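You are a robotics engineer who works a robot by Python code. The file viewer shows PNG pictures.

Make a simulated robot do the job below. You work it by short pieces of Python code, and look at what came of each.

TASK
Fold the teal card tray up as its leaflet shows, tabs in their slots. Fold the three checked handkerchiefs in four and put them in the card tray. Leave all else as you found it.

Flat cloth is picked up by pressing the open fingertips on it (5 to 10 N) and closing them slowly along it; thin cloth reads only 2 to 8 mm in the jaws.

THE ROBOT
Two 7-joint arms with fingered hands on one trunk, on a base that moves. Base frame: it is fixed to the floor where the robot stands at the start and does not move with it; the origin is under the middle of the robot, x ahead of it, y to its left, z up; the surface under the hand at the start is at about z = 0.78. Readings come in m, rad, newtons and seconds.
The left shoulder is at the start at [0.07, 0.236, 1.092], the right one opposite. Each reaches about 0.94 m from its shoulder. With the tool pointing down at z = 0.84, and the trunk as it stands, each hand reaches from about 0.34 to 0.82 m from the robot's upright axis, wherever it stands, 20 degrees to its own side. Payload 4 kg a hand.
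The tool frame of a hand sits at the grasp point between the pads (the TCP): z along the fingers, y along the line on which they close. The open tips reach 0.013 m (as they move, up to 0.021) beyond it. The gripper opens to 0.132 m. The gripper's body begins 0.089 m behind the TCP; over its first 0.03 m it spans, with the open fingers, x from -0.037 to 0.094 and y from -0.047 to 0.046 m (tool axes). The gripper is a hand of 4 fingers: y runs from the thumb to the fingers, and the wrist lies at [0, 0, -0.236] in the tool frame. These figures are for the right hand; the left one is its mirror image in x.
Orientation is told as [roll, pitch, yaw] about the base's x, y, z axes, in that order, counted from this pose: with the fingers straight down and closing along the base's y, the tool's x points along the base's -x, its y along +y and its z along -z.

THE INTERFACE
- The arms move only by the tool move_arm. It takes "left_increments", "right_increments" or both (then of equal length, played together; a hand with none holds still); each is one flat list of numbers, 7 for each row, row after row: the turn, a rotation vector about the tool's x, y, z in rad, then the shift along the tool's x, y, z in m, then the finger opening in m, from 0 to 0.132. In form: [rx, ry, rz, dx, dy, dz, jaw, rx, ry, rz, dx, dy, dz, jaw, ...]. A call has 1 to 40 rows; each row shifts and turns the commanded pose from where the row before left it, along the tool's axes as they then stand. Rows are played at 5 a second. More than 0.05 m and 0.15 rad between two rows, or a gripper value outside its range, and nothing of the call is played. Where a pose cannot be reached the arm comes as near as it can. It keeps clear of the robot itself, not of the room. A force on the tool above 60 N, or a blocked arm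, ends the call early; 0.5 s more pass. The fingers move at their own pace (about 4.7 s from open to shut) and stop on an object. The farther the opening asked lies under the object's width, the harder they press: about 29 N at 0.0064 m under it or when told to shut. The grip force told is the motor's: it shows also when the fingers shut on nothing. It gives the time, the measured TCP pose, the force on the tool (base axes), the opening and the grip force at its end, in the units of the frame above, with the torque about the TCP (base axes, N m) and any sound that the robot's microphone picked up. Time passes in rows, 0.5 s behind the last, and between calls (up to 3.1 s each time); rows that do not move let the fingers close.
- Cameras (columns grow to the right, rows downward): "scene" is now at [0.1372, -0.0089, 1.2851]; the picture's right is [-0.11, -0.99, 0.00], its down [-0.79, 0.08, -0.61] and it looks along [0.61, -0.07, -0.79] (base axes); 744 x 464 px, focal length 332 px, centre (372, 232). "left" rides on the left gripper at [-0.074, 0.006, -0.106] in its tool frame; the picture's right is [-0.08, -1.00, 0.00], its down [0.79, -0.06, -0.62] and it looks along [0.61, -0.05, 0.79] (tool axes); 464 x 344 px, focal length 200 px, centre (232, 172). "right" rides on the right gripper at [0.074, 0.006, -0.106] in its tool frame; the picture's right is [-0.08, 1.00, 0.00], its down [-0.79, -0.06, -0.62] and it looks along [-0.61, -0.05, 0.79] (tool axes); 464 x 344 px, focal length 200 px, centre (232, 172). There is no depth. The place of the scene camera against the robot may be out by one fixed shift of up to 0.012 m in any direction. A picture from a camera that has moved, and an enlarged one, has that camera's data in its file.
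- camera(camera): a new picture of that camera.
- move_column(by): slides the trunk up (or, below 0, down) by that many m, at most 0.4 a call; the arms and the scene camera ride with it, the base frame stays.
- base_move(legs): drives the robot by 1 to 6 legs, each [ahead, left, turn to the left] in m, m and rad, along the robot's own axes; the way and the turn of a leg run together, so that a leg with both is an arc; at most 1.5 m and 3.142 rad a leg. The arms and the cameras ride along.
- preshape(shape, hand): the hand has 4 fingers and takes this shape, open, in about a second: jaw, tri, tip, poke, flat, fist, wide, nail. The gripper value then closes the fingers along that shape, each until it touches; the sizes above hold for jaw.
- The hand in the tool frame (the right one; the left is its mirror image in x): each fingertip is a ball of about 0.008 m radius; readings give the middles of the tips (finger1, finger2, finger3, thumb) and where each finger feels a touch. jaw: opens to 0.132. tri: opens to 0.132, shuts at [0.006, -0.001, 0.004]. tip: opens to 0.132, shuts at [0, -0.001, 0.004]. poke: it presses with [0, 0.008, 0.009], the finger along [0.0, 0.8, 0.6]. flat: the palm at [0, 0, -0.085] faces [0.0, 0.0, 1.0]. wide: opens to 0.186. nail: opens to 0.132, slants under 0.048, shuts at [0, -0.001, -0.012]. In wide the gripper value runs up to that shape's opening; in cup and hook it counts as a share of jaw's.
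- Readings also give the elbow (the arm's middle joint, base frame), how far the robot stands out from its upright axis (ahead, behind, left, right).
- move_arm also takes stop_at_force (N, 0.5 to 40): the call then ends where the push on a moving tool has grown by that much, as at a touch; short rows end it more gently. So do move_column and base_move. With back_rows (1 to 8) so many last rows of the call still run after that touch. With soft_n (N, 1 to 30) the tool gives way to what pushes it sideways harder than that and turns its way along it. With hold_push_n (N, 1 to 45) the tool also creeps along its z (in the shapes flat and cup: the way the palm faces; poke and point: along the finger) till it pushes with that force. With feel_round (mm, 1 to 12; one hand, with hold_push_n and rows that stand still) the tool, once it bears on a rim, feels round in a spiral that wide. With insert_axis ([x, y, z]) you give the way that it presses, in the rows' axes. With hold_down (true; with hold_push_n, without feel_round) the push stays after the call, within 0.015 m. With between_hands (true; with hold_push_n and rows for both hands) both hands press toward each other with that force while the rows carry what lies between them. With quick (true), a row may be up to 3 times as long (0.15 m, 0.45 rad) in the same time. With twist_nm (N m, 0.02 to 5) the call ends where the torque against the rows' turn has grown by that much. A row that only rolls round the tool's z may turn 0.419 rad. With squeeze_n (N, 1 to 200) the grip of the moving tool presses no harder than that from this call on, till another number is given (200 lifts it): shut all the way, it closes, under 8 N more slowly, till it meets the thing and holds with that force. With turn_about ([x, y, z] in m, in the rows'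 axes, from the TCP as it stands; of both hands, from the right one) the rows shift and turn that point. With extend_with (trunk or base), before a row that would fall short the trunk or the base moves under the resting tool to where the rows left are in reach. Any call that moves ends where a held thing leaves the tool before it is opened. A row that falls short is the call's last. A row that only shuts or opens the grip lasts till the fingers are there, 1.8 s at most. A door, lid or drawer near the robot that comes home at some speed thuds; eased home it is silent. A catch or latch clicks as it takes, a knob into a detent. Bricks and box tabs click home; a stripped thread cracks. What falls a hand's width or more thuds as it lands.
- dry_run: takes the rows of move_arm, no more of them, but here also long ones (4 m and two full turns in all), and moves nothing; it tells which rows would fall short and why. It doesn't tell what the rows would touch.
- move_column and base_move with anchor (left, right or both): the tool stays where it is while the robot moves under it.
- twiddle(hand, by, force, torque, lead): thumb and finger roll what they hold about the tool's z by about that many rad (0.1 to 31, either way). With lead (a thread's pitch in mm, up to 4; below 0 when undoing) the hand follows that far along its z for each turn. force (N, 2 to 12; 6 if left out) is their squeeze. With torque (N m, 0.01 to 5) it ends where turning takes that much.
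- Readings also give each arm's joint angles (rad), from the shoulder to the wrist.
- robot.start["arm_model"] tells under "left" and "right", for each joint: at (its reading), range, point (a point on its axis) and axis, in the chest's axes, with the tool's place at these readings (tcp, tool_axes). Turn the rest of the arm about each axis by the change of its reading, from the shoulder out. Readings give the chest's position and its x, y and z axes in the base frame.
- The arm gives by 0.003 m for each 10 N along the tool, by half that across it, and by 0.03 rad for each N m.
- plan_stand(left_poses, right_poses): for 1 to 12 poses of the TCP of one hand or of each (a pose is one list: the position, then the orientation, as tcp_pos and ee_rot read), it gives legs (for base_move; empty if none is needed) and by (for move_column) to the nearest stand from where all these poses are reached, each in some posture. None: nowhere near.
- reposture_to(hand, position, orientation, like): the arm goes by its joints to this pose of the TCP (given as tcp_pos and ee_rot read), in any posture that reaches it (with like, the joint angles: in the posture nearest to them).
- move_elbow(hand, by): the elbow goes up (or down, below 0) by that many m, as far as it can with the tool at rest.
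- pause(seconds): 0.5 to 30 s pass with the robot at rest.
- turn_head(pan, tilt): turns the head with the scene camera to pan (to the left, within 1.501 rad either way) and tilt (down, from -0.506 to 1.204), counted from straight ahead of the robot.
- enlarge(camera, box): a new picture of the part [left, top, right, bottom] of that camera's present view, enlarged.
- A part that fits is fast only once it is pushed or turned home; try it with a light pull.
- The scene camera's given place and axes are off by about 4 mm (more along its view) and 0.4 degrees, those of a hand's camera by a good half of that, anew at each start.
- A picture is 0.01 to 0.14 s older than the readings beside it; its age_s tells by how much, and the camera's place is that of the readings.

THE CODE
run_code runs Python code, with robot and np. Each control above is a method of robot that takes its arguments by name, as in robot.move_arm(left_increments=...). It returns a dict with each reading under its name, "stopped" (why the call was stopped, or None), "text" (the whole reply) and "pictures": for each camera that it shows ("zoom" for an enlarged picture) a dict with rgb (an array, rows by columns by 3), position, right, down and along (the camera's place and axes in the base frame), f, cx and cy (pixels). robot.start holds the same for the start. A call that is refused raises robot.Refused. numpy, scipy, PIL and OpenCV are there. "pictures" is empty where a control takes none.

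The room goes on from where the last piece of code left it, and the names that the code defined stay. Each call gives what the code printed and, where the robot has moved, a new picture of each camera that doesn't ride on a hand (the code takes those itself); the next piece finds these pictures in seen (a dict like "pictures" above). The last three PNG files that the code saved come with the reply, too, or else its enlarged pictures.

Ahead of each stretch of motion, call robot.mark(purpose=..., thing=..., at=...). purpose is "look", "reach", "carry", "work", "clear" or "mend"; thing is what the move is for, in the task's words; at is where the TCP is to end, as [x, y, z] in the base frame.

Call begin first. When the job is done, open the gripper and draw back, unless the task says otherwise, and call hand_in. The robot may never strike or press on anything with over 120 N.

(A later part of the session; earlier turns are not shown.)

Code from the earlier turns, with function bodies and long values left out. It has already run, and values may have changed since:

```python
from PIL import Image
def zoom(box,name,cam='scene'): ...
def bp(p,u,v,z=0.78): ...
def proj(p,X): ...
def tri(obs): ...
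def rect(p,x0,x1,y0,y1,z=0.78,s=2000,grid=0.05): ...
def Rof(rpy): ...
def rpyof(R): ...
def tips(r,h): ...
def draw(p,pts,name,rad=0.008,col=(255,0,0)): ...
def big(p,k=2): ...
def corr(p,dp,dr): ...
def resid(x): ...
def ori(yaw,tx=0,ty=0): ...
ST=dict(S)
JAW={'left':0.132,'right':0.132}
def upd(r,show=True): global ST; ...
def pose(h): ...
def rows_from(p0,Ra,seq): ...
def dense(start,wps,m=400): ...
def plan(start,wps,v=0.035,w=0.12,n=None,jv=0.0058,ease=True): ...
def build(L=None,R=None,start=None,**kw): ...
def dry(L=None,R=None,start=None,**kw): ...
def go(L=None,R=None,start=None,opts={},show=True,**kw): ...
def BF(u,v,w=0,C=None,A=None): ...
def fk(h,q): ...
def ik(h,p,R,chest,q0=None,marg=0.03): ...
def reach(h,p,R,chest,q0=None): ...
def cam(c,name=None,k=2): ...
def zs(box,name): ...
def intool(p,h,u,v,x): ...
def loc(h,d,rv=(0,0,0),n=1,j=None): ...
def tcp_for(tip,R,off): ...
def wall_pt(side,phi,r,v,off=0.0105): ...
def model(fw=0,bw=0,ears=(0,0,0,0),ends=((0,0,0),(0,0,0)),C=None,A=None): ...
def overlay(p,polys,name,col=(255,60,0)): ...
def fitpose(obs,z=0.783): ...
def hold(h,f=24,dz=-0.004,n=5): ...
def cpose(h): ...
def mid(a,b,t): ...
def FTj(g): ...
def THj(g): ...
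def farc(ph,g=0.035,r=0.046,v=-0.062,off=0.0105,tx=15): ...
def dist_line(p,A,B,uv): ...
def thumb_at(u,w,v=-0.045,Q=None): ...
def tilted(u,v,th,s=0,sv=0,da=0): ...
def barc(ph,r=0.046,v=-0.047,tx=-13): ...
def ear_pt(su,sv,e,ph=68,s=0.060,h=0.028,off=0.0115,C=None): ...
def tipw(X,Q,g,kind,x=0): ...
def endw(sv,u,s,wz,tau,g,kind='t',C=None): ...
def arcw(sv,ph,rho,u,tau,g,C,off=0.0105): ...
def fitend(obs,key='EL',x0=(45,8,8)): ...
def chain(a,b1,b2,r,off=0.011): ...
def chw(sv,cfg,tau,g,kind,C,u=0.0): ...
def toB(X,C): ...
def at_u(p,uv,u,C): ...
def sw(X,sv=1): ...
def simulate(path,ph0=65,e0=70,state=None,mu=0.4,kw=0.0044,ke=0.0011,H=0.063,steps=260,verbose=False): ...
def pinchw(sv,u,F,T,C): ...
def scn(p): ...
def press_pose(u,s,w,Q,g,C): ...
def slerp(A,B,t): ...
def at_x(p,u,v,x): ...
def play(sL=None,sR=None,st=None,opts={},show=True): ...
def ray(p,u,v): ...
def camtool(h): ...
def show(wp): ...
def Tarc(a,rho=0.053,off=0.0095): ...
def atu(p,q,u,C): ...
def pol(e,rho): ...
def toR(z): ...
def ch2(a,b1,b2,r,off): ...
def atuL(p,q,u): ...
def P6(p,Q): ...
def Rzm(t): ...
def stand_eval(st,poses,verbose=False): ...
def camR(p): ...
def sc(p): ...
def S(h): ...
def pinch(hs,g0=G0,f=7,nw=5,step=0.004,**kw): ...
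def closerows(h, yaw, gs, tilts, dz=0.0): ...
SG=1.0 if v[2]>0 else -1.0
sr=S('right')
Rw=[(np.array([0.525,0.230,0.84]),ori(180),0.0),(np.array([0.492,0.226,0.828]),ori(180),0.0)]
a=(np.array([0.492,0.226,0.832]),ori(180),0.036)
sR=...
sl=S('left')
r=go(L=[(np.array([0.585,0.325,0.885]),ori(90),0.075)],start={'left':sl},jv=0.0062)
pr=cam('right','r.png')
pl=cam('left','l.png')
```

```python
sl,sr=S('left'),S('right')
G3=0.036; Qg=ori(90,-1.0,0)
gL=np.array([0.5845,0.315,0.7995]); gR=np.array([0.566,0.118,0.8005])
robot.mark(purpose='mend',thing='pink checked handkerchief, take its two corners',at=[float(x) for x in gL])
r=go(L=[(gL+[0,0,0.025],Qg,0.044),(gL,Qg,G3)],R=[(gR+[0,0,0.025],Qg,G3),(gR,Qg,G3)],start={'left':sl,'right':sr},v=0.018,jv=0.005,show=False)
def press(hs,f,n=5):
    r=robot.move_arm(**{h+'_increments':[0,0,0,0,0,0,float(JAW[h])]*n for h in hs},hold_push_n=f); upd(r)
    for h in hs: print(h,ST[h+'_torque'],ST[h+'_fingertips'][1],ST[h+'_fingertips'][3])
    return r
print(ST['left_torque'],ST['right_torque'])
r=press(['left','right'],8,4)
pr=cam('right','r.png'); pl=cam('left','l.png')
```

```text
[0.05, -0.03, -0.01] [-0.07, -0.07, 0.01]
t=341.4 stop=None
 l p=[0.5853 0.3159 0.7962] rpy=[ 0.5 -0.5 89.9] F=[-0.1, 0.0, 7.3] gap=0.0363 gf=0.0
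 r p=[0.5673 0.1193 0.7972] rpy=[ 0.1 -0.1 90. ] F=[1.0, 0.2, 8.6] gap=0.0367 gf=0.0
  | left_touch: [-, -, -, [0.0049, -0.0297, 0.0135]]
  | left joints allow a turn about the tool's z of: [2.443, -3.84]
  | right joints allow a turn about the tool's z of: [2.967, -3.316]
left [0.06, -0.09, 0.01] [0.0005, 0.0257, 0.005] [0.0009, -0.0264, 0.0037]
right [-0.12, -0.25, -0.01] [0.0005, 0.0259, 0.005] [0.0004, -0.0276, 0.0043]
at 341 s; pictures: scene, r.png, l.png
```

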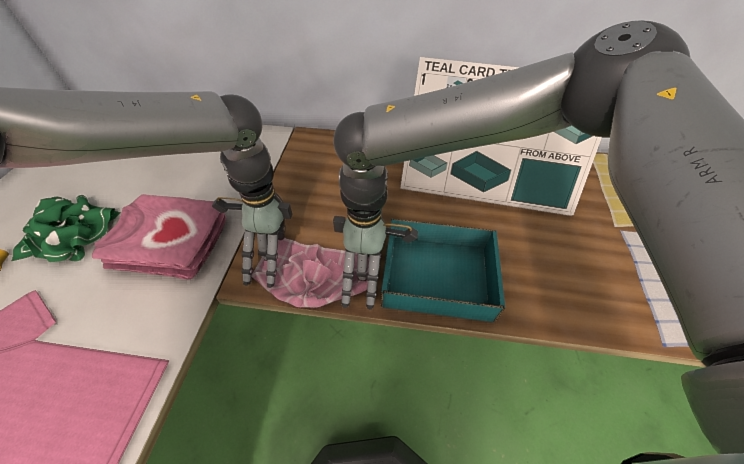

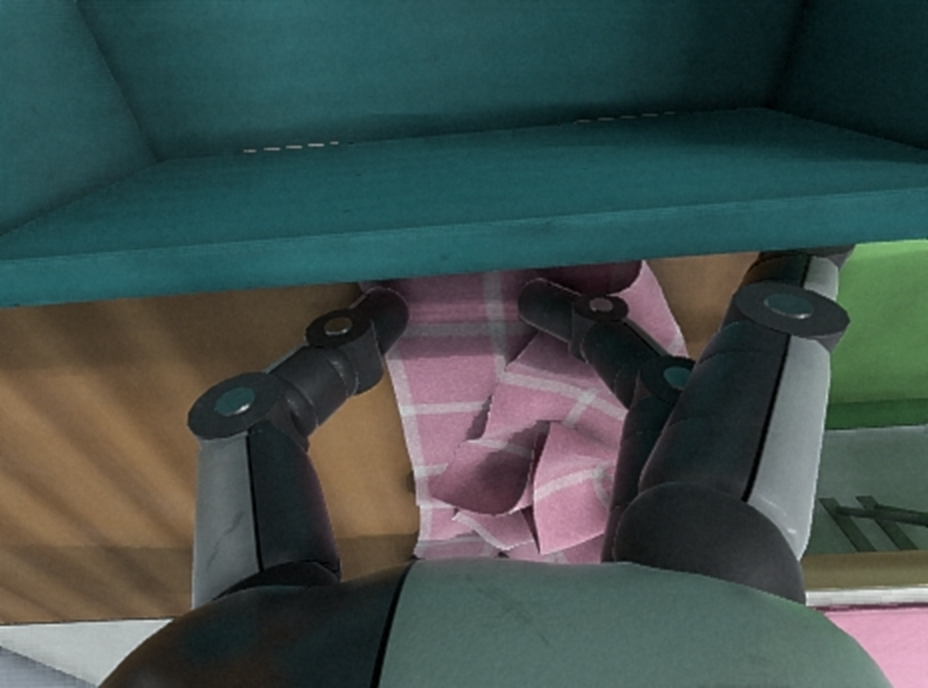

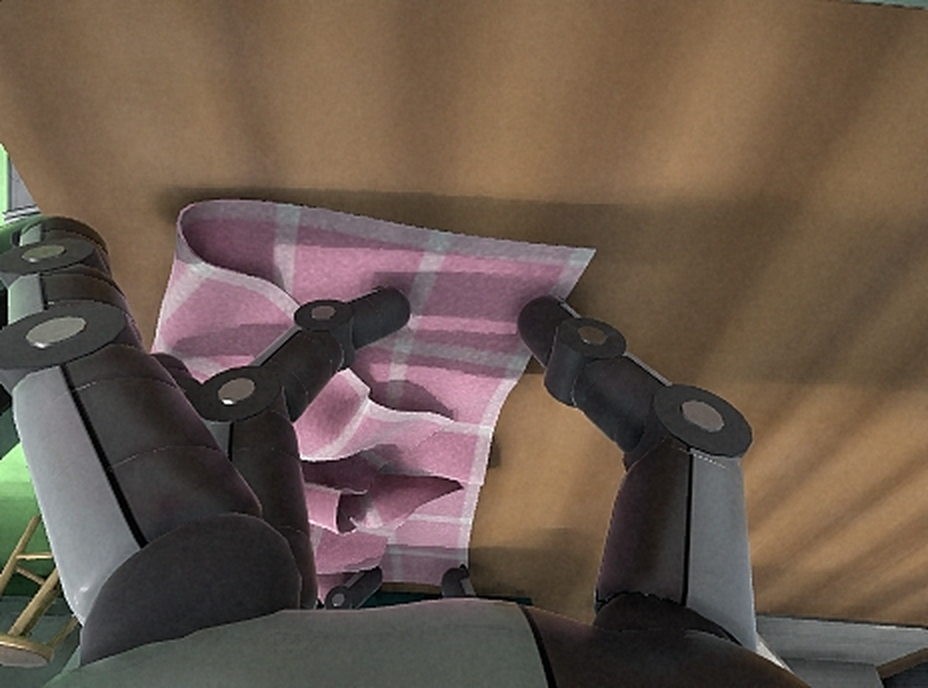

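```python
def close2(d,g0,f=7,step=0.004,sq=8):
    # d: {hand: tilt change in deg (thumb lower >0)}
    gs=[g0,g0]+list(np.arange(g0-step,0.0005,-step))+[0.0,0.0]
    kw={}
    for h,dt in d.items():
        rows=[]
        for i,g_ in enumerate(gs):
            rows+=[float(np.radians(dt/2))*SG if i<2 else 0.0,0,0,0,0,0.00005,float(g_)]
        kw[h+'_increments']=rows; JAW[h]=0.0
    r=robot.move_arm(**kw,hold_push_n=f,squeeze_n=sq); upd(r)
    for h in d: print(h,ST[h+'_torque'],ST[h+'_fingertips'][1],ST[h+'_fingertips'][3])
    return r
r=close2({'left':0.0,'right':-1.0},G3,f=8)
pr=cam('right','r.png'); pl=cam('left','l.png')
```

```text
t=343.1 stop=stopped in row 4 (left hand): the held thing left the tool; the commanded pose is now the measured one
 l p=[0.5858 0.3156 0.7965] rpy=[ 0.4 -0.5 89.9] F=[-1.5, -0.5, 3.5] gap=0.0271 gf=0.0
 r p=[0.5672 0.1202 0.7971] rpy=[-0.8 -0.2 89.9] F=[-1.4, 0.1, 4.7] gap=0.0257 gf=0.2
  | left_touch: [-, -, -, [0.0031, -0.0251, 0.0141]]
  | left joints allow a turn about the tool's z of: [2.443, -3.84]
  | right joints allow a turn about the tool's z of: [2.967, -3.316]
  | stopped in row 4 (left hand): the held thing left the tool; the commanded pose is now the measured one
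left [0.07, -0.09, -0.02] [0.0, 0.0228, 0.0049] [-0.0003, -0.0215, 0.0022]
right [-0.05, -0.09, -0.02] [0.0002, 0.0197, 0.0054] [0.0003, -0.0227, 0.003]
at 343 s; pictures: scene, r.png, l.png
```

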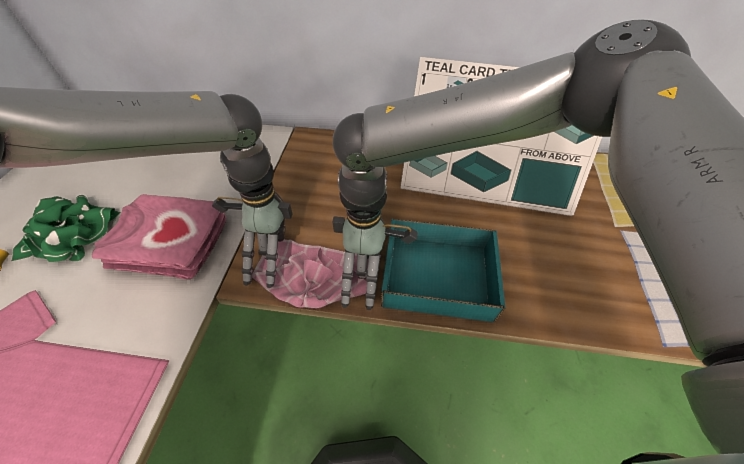

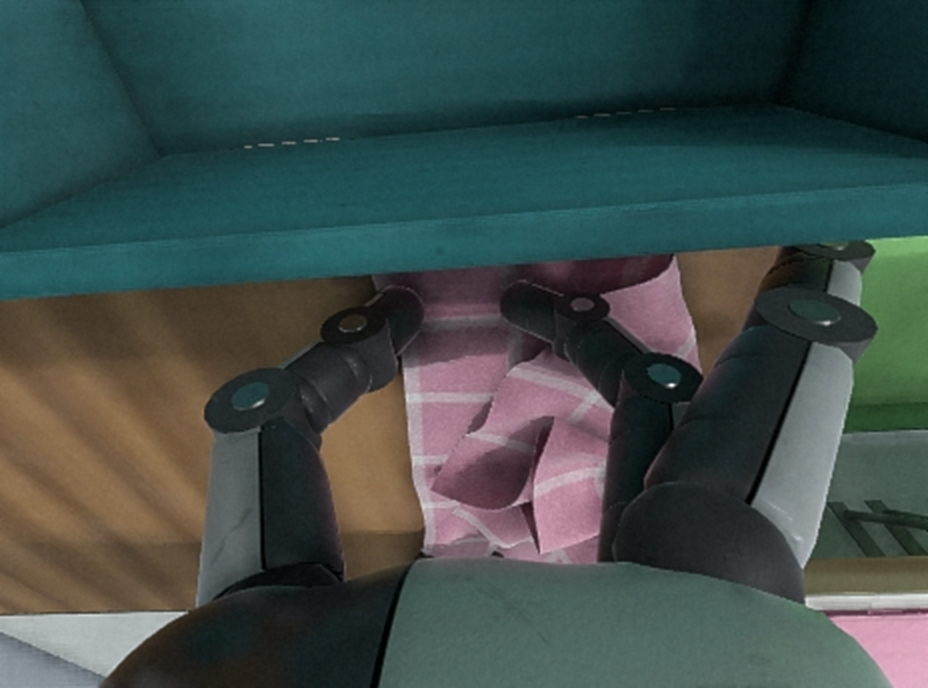

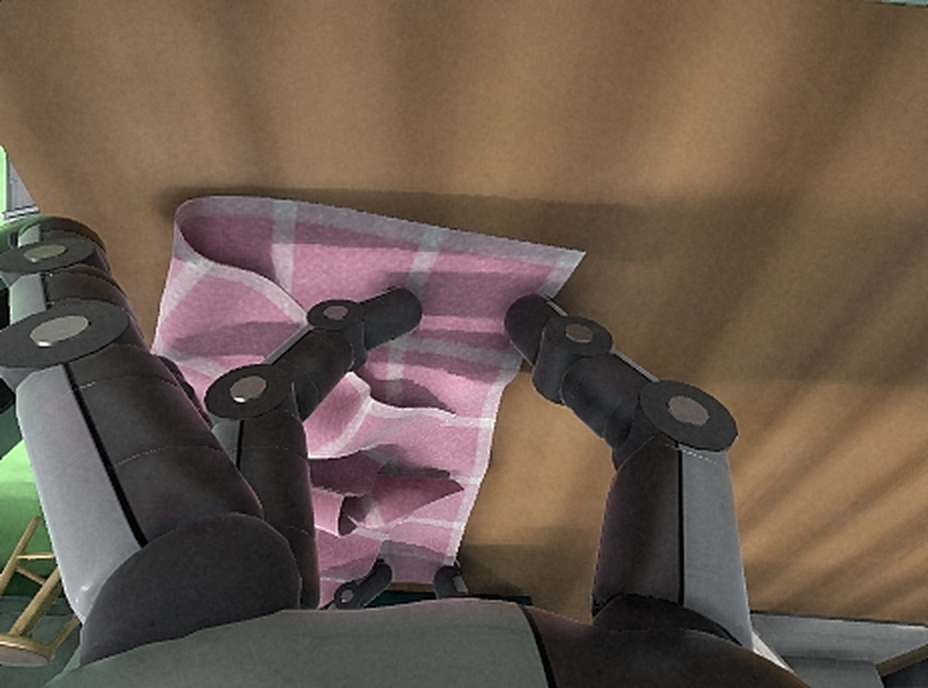

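```python
for q in [(585,252),(548,318),(505,385)]: print('L edge',bp(pl,*q,0.7835))
print('L side',bp(pl,430,228,0.7835),bp(pl,285,200,0.7835),'top edge',bp(pl,272,272,0.795),bp(pl,305,310,0.79))
for q in [(372,275),(403,375),(408,420)]: print('R edge',bp(pr,*q,0.7845))
print('R top edge',bp(pr,605,290,0.797),bp(pr,672,256,0.795),bp(pr,520,362,0.788))
print(pose('left')[0],rpyof(pose('left')[1]),pose('right')[0],rpyof(pose('right')[1]))
```

```text
L edge [0.6227 0.3353 0.7835]
L edge [0.6161 0.3095 0.7835]
L edge [0.6053 0.2757 0.7835]
L side [0.5732 0.3394 0.7835] [0.5303 0.3446 0.7835] top edge [0.5271 0.3267 0.795 ] [0.5326 0.3104 0.79  ]
R edge [0.5972 0.1086 0.7845]
R edge [0.5948 0.1544 0.7845]
R edge [0.5973 0.1817 0.7845]
R top edge [0.5233 0.1122 0.797 ] [0.5047 0.1033 0.795 ] [0.548  0.1475 0.788 ]
[0.5858 0.3156 0.7965] [ 0.007 -0.009  1.569] [0.5672 0.1202 0.7971] [-0.014 -0.003  1.569]
at 343 s; pictures: none, as the robot has not moved
```

```python
pL_,QL_=pose('left')[:2]; pR_,QR_=pose('right')[:2]
G3=0.05
QL2=ori(90,0.1,0); QR2=ori(90,1.1,0)
print(rpyof(QL2),rpyof(QR2))
gL=np.array([0.5745,0.320,0.7985]); gR=np.array([0.5525,0.114,0.7995])
a=(pL_+[0,0,0.005],QL_,0.028); b=(pR_+[0,0,0.005],QR_,0.028)
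sL=[a]+plan(a,[(gL+[0,0,0.003],QL2,G3)],n=5,ease=False)+[(gL,QL2,G3)]
sR=[b]+plan(b,[(gR+[0,0,0.003],QR2,G3)],n=5,ease=False)+[(gR,QR2,G3)]
r=play(sL,sR,{'left':(pL_,QL_,0.027),'right':(pR_,QR_,0.026)},show=False)
print(ST['left_torque'],ST['right_torque'],ST['left_force'],ST['right_force'])
r=press(['left','right'],10,4)
pr=cam('right','r.png'); pl=cam('left','l.png')
```

```text
[-0.0017  0.      1.5708] [-0.0192  0.      1.5708]
[0.06, 0.0, -0.01] [-0.07, -0.07, 0.0] [-0.1, -0.4, 0.6] [-0.3, 0.5, 0.7]
t=345.9 stop=None
 l p=[0.5749 0.3199 0.7959] rpy=[-0.1 -0.1 89.9] F=[-1.2, 0.4, 10.3] gap=0.0504 gf=0.1
 r p=[0.5531 0.1136 0.7968] rpy=[-0.8 -0.2 89.9] F=[-0.8, -1.9, 11.5] gap=0.0503 gf=0.1
  | left joints allow a turn about the tool's z of: [2.443, -3.84]
  | right joints allow a turn about the tool's z of: [2.967, -3.316]
left [0.06, 0.03, -0.01] [-0.0004, 0.0331, 0.0048] [-0.0003, -0.0338, 0.003]
right [-0.08, 0.27, 0.07] [0.0002, 0.0325, 0.0036] [0.0003, -0.0343, 0.003]
at 346 s; pictures: scene, r.png, l.png
```

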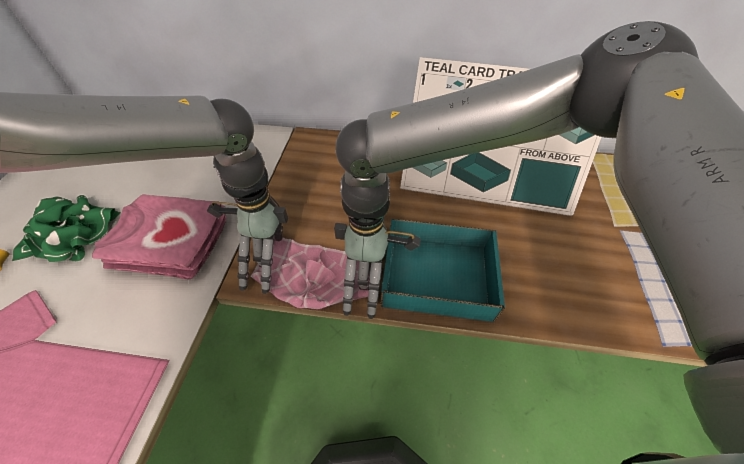

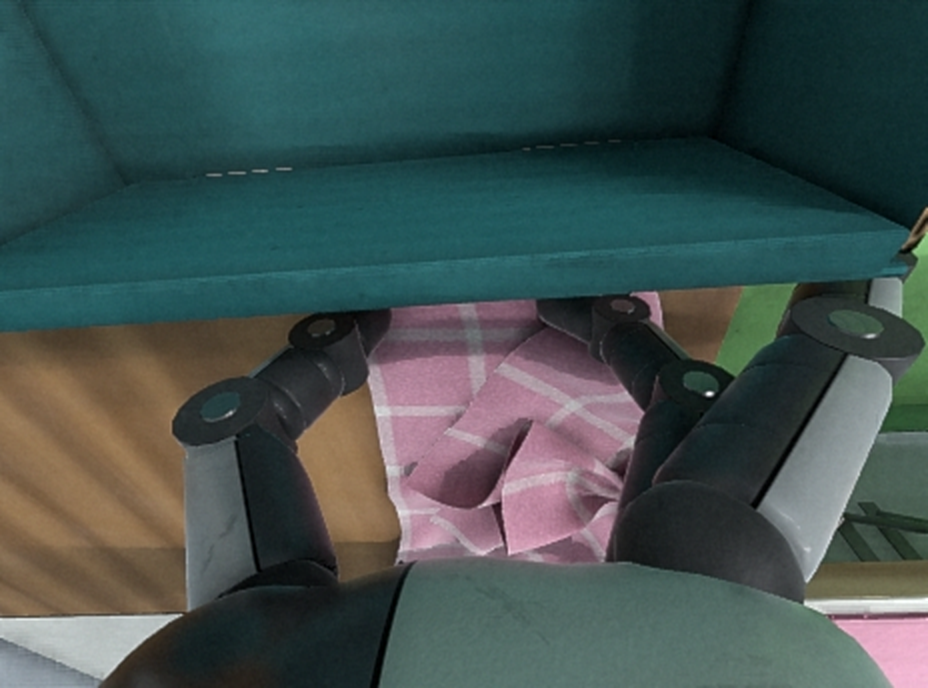

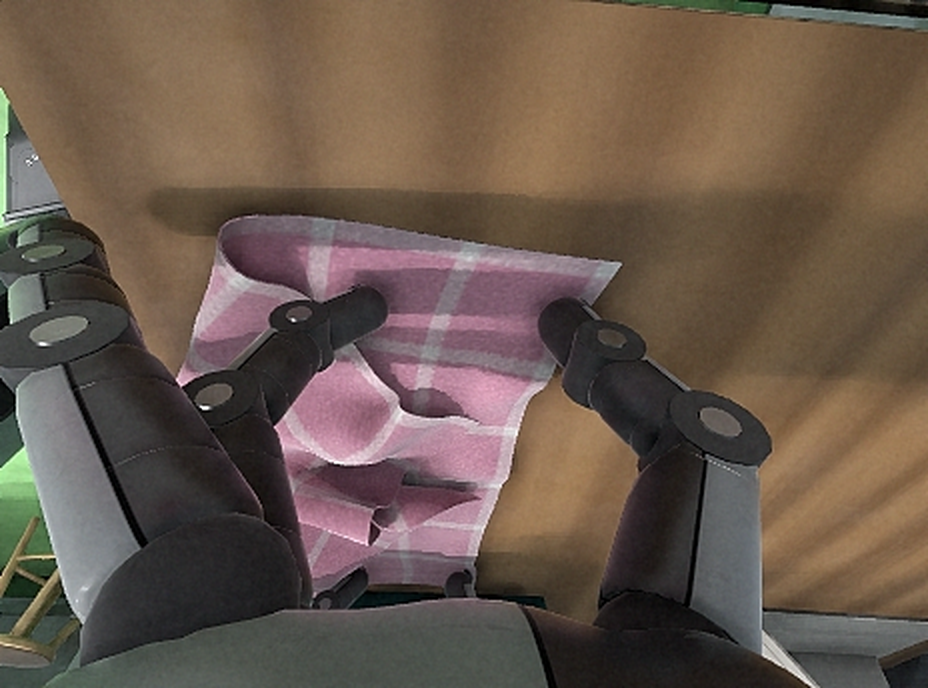

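```python
zoom([235,135,345,215],'a.png','right'); z=zs([325,250,395,305],'b.png'); zoom([140,255,260,305],'c.png','left')
```

```text
at 346 s; pictures: a.png, b.png, c.png
```

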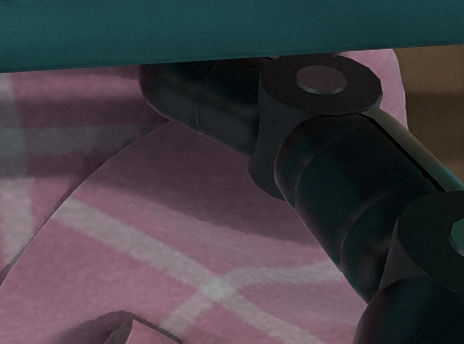

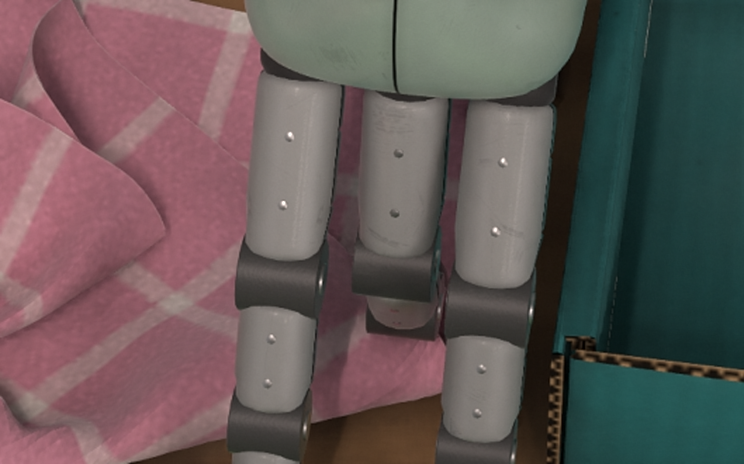

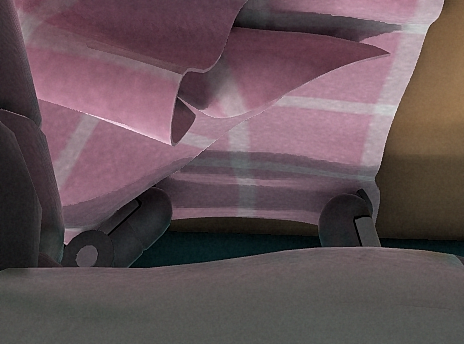

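```python
def close2(d,g0,f=10,step=0.004,sq=8,feed=0.0004,gend=0.0,nfeed=4):
    gs=[g0,g0]+list(np.arange(g0-step,gend+0.0005,-step))+[gend]*(2 if gend==0 else 1)
    kw={}
    for h,dt in d.items():
        rows=[]
        for i,g_ in enumerate(gs):
            rows+=[float(np.radians(dt/2))*SG if i<2 else 0.0,0,0,0,0,feed if 2<=i<2+nfeed else 0.0,float(g_)]
        kw[h+'_increments']=rows; JAW[h]=gend
    r=robot.move_arm(**kw,hold_push_n=f,squeeze_n=sq); upd(r)
    for h in d: print(h,ST[h+'_torque'],ST[h+'_fingertips'][1],ST[h+'_fingertips'][3])
    return r
r=close2({'left':0.0,'right':1.1},G3,f=10,sq=10)
pr=cam('right','r.png'); pl=cam('left','l.png')
```

```text
t=347.7 stop=stopped in row 5 (right hand): the held thing left the tool; the commanded pose is now the measured one
 l p=[0.5777 0.3195 0.7966] rpy=[-0.7  0.  89.9] F=[0.1, -0.2, 4.6] gap=0.0366 gf=0.1
 r p=[0.5557 0.1152 0.7972] rpy=[-0.7 -0.3 89.9] F=[-0.1, 0.2, 3.5] gap=0.0367 gf=0.0
  | left joints allow a turn about the tool's z of: [2.443, -3.84]
  | right joints allow a turn about the tool's z of: [2.967, -3.316]
  | stopped in row 5 (right hand): the held thing left the tool; the commanded pose is now the measured one
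left [0.06, -0.01, -0.01] [-0.0002, 0.0253, 0.0049] [0.0004, -0.0288, 0.0041]
right [-0.05, -0.03, -0.01] [0.0002, 0.0249, 0.0042] [-0.0002, -0.0283, 0.0044]
at 348 s; pictures: scene, r.png, l.png
```

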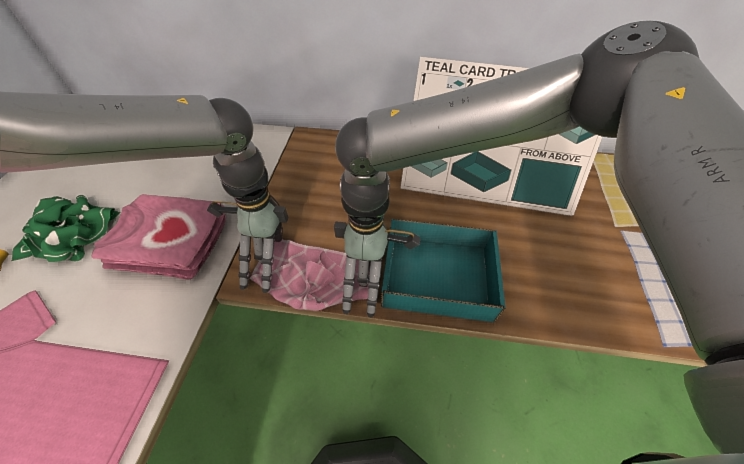

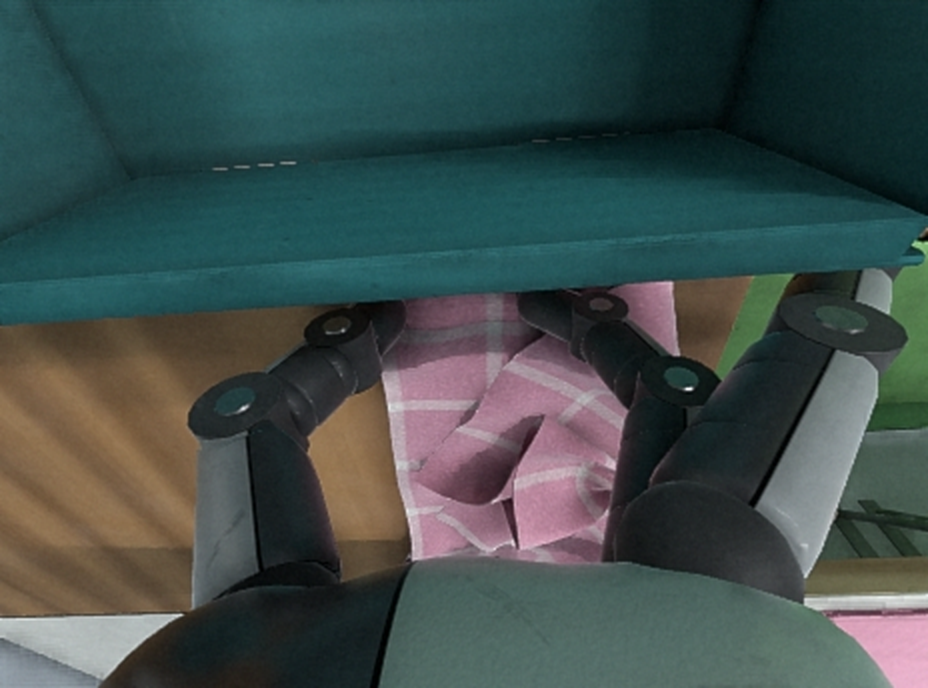

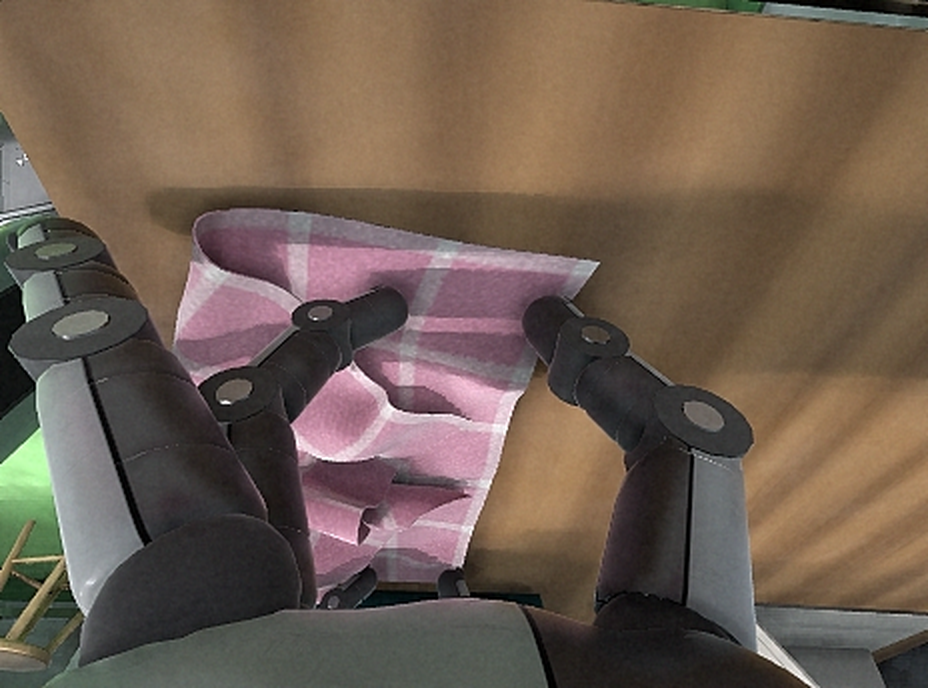

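```python
JAW['left']=0.0366; JAW['right']=0.0367
sl=(pose('left')[0],pose('left')[1],0.0366); sr=(pose('right')[0],pose('right')[1],0.0367)
Lw=[(sl[0]+[-0.100,0.012,0],sl[1],0.0366)]; Rw=[(sr[0]+[-0.080,0.008,0],sr[1],0.0367)]
d=dry(L=Lw,R=Rw,start={'left':sl,'right':sr})
```

```text
5 rows: every row is in reach
left fingertips at the last pose, as now bent (base frame): [[0.374, 0.355, 0.806], [0.45, 0.332, 0.789], [0.374, 0.309, 0.806], [0.506, 0.332, 0.791]]
right fingertips at the last pose, as now bent (base frame): [[0.373, 0.1, 0.806], [0.449, 0.123, 0.79], [0.372, 0.146, 0.806], [0.505, 0.123, 0.791]]
at 348 s; pictures: scene
```

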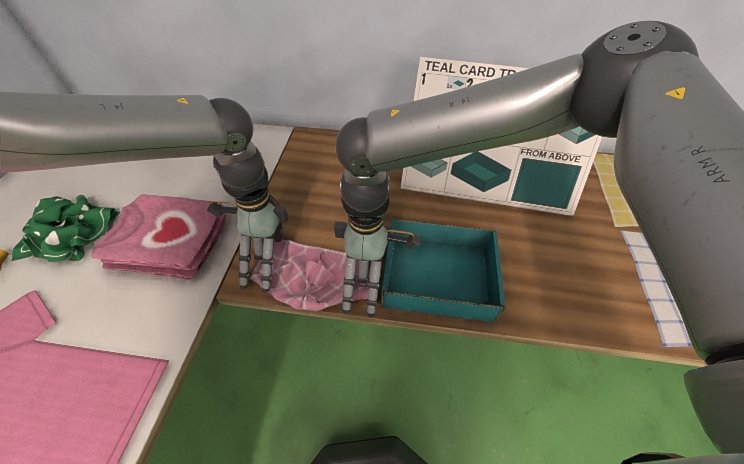

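```python
Lw=[(np.array([0.488,0.331,sl[0][2]]),sl[1],0.0366)]; Rw=[(np.array([0.488,0.122,sr[0][2]]),sr[1],0.0367)]
sL=[sl]*2+plan(sl,Lw,n=10); sR=[sr]*2+plan(sr,Rw,n=10)
robot.mark(purpose='mend',thing='pink checked handkerchief, let the bunched layer fall open over the table edge',at=[float(x) for x in Lw[0][0]])
r=play(sL,sR,{'left':sl,'right':sr},opts={'hold_push_n':7})
pr=cam('right','r.png'); pl=cam('left','l.png'); z=zs([200,220,400,380],'a.png')
```

```text
t=349.0 stop=stopped in row 1 (right hand): the held thing left the tool; the commanded pose is now the measured one
 l p=[0.5776 0.3197 0.7974] rpy=[-0.4  0.  89.9] F=[-0.3, -0.3, 1.9] gap=0.0372 gf=0.0
 r p=[0.556  0.1155 0.797 ] rpy=[-0.6 -0.3 89.9] F=[-0.4, 0.2, 3.4] gap=0.0367 gf=0.1
  | left joints allow a turn about the tool's z of: [2.443, -3.84]
  | right joints allow a turn about the tool's z of: [2.967, -3.316]
  | stopped in row 1 (right hand): the held thing left the tool; the commanded pose is now the measured one
at 349 s; pictures: scene, r.png, l.png, a.png
```

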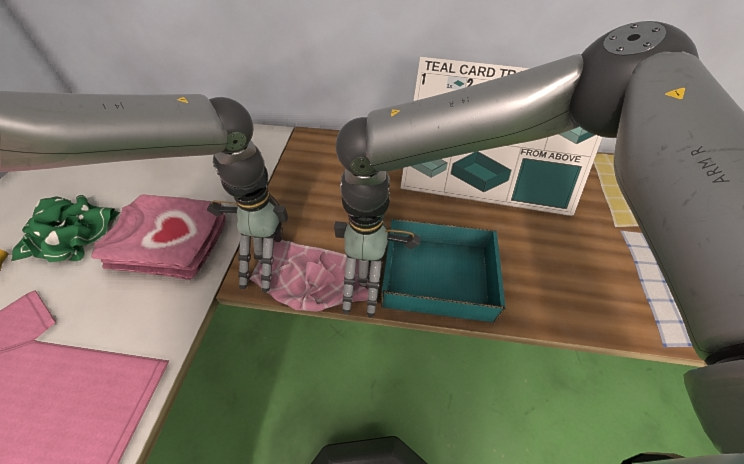

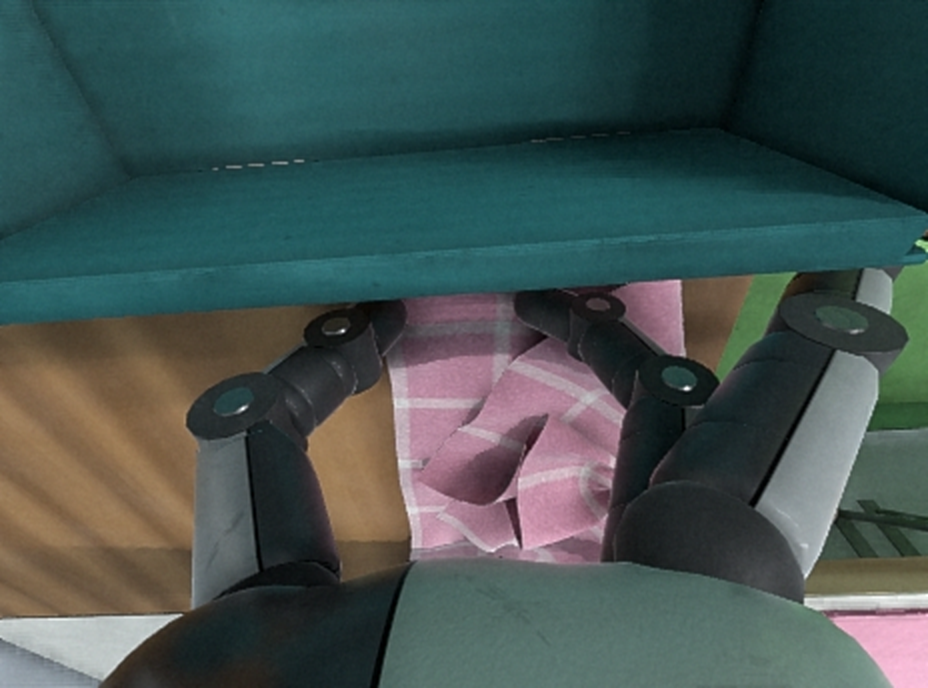

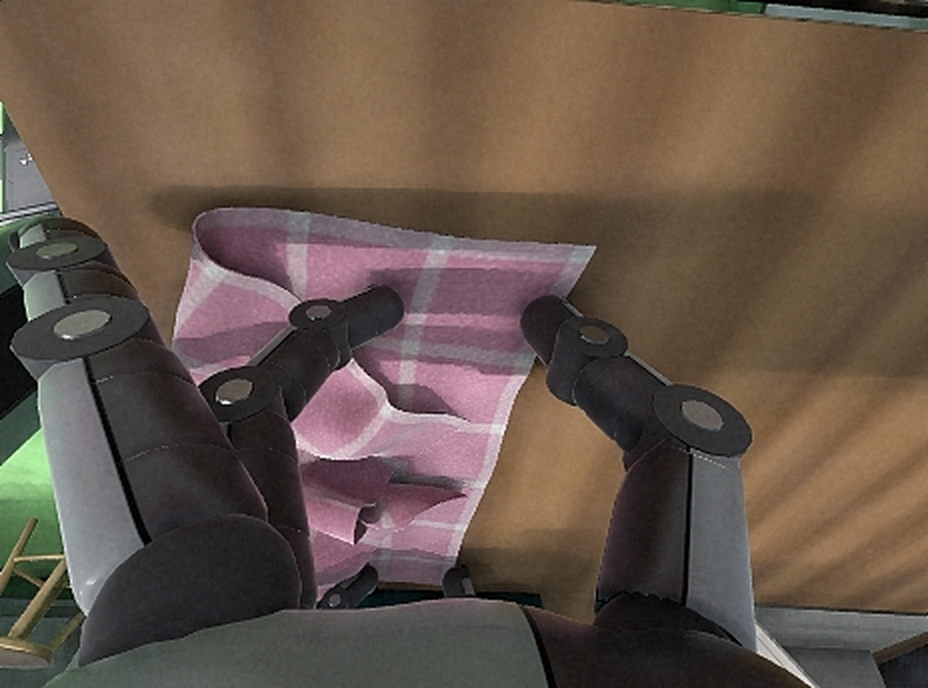

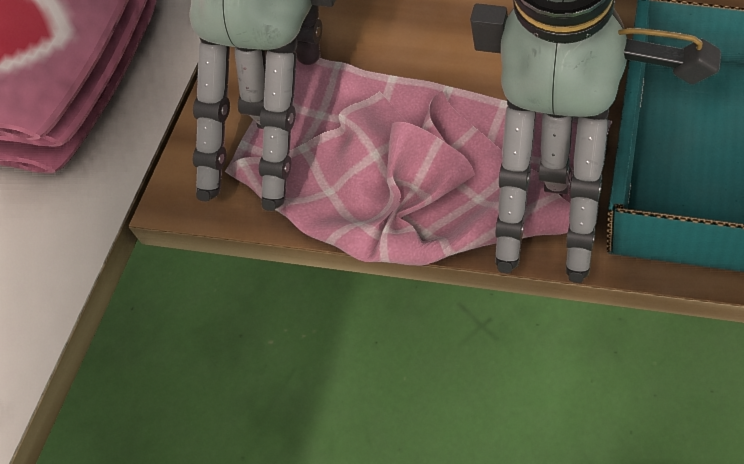

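```python
sl=(pose('left')[0],pose('left')[1],0.041); sr=(pose('right')[0],pose('right')[1],0.041)
Lw=[(np.array([0.490,0.331,sl[0][2]]),sl[1],0.041)]; Rw=[(np.array([0.490,0.122,sr[0][2]]),sr[1],0.041)]
sL=[sl]*3+plan(sl,Lw,n=10); sR=[sr]*3+plan(sr,Rw,n=10)
r=play(sL,sR,{'left':sl,'right':sr},opts={'hold_push_n':7})
print(ST['left_torque'],ST['right_torque'])
pr=cam('right','r.png'); pl=cam('left','l.png'); z=zs([200,220,400,380],'a.png')
```

```text
t=352.8 stop=None
 l p=[0.4913 0.3305 0.7966] rpy=[-0.5  0.  89.9] F=[1.8, -0.3, 7.8] gap=0.0432 gf=0.2
 r p=[0.4909 0.1217 0.7972] rpy=[-0.2 -0.4 89.9] F=[2.2, -0.9, 9.1] gap=0.0416 gf=0.1
  | left joints allow a turn about the tool's z of: [2.443, -3.665]
  | right joints allow a turn about the tool's z of: [2.793, -3.491]
[0.08, 0.19, -0.01] [-0.03, 0.2, 0.02]
at 354 s; pictures: scene, r.png, l.png, a.png
```

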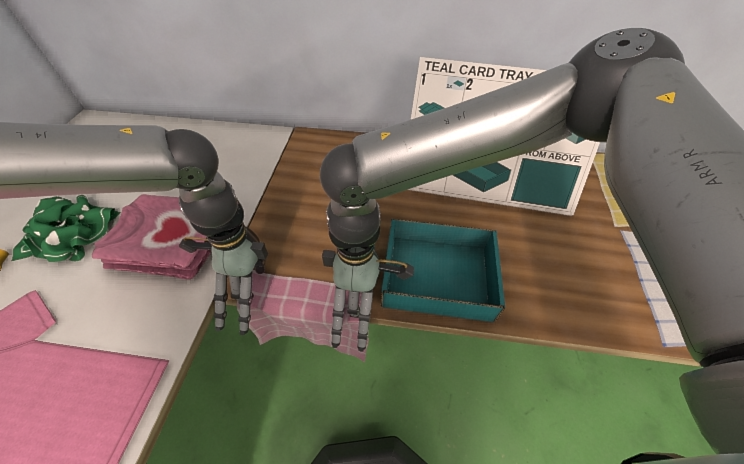

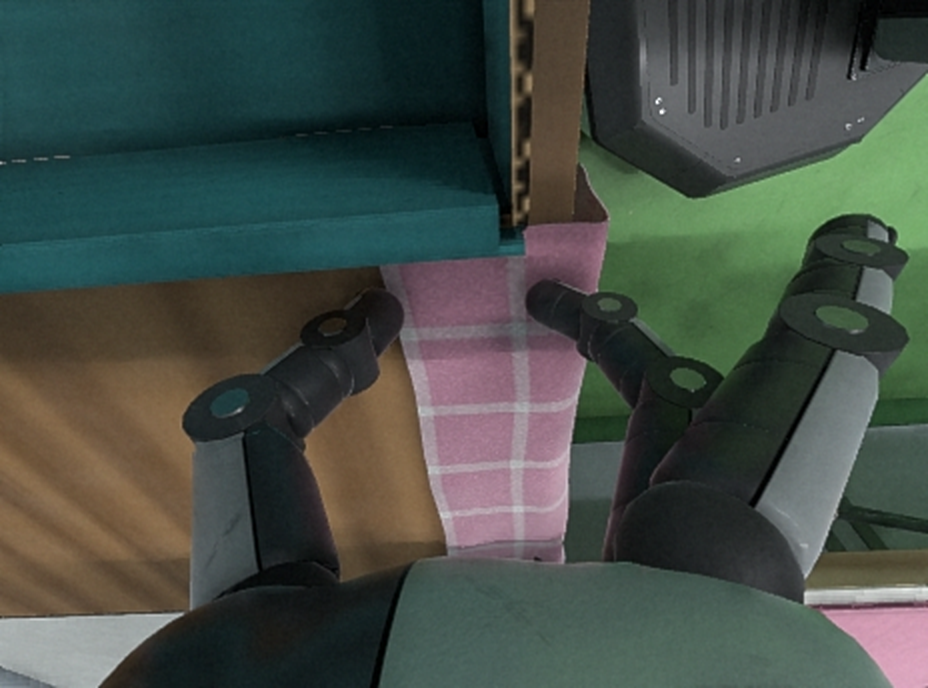

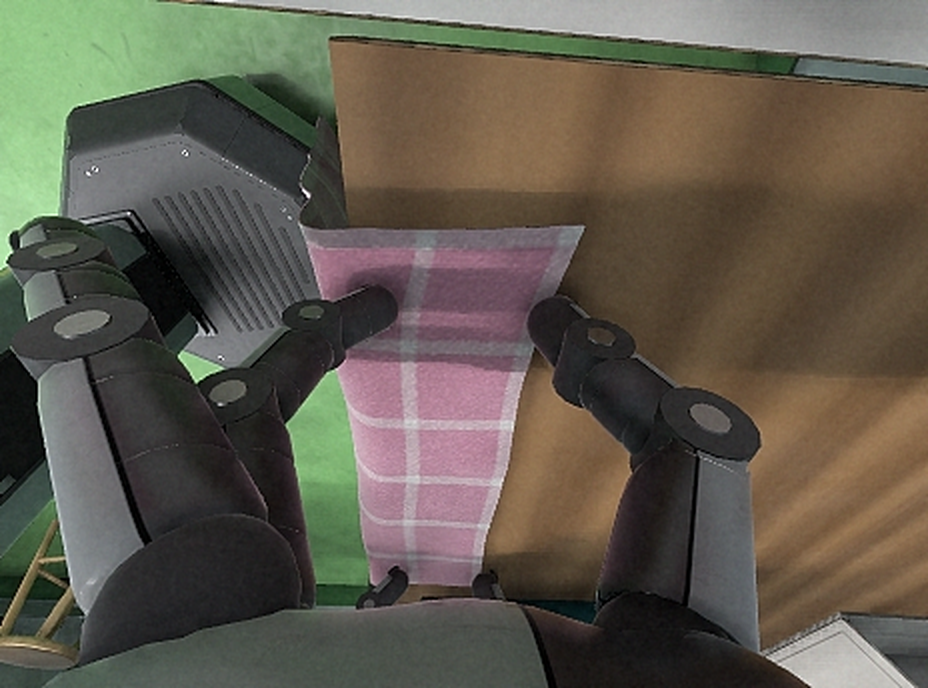

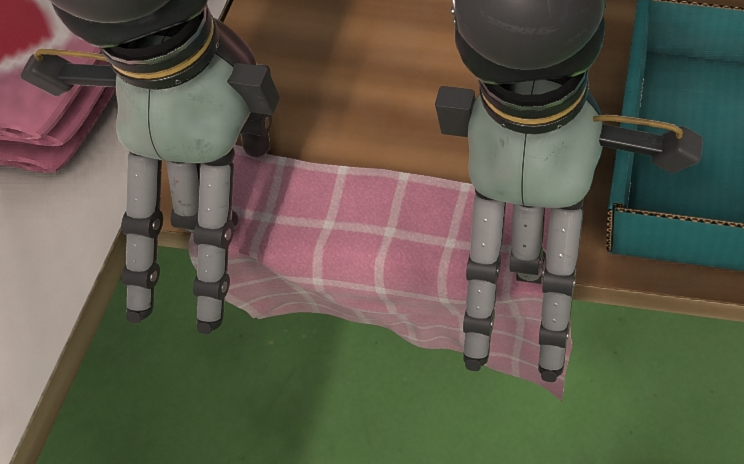

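```python
for q in [(583,226),(425,231),(302,226),(340,228)]: print(bp(pl,*q,0.7835))
for q in [(381,267),(516,260),(604,258),(608,220)]: print(bp(pr,*q,0.7845))
zoom([140,50,230,130],'a.png','left'); zoom([255,70,335,140],'b.png','right')
```

```text
[0.5253 0.3587 0.7835]
[0.4771 0.3537 0.7835]
[0.4397 0.3525 0.7835]
[0.4512 0.3527 0.7835]
[0.5171 0.107  0.7845]
[0.4729 0.1079 0.7845]
[0.4446 0.1094 0.7845]
[0.4451 0.0967 0.7845]
at 357 s; pictures: a.png, b.png
```

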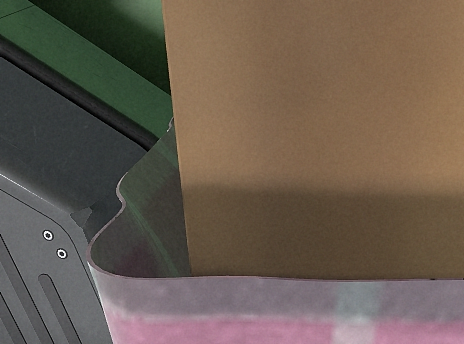

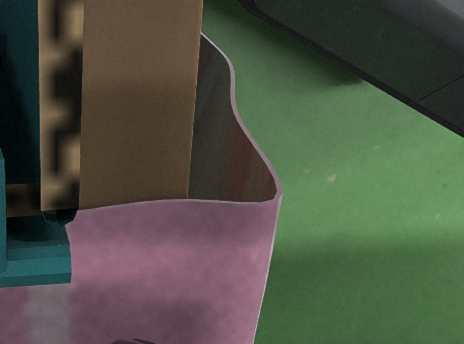

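```python
import inspect
print(pose('left'),pose('right'))
p=robot.camera(camera='scene')
print(p['text'][:600])
```

```text
(array([0.4913, 0.3305, 0.7966]), array([[-0.0018, -1.    ,  0.009 ],
       [-1.    ,  0.0018, -0.    ],
       [ 0.    , -0.009 , -1.    ]])) (array([0.4909, 0.1217, 0.7972]), array([[-0.0018, -1.    ,  0.004 ],
       [-1.    ,  0.0018,  0.007 ],
       [-0.007 , -0.004 , -1.    ]]))
taken
at 357 s; pictures: none, as the robot has not moved
```

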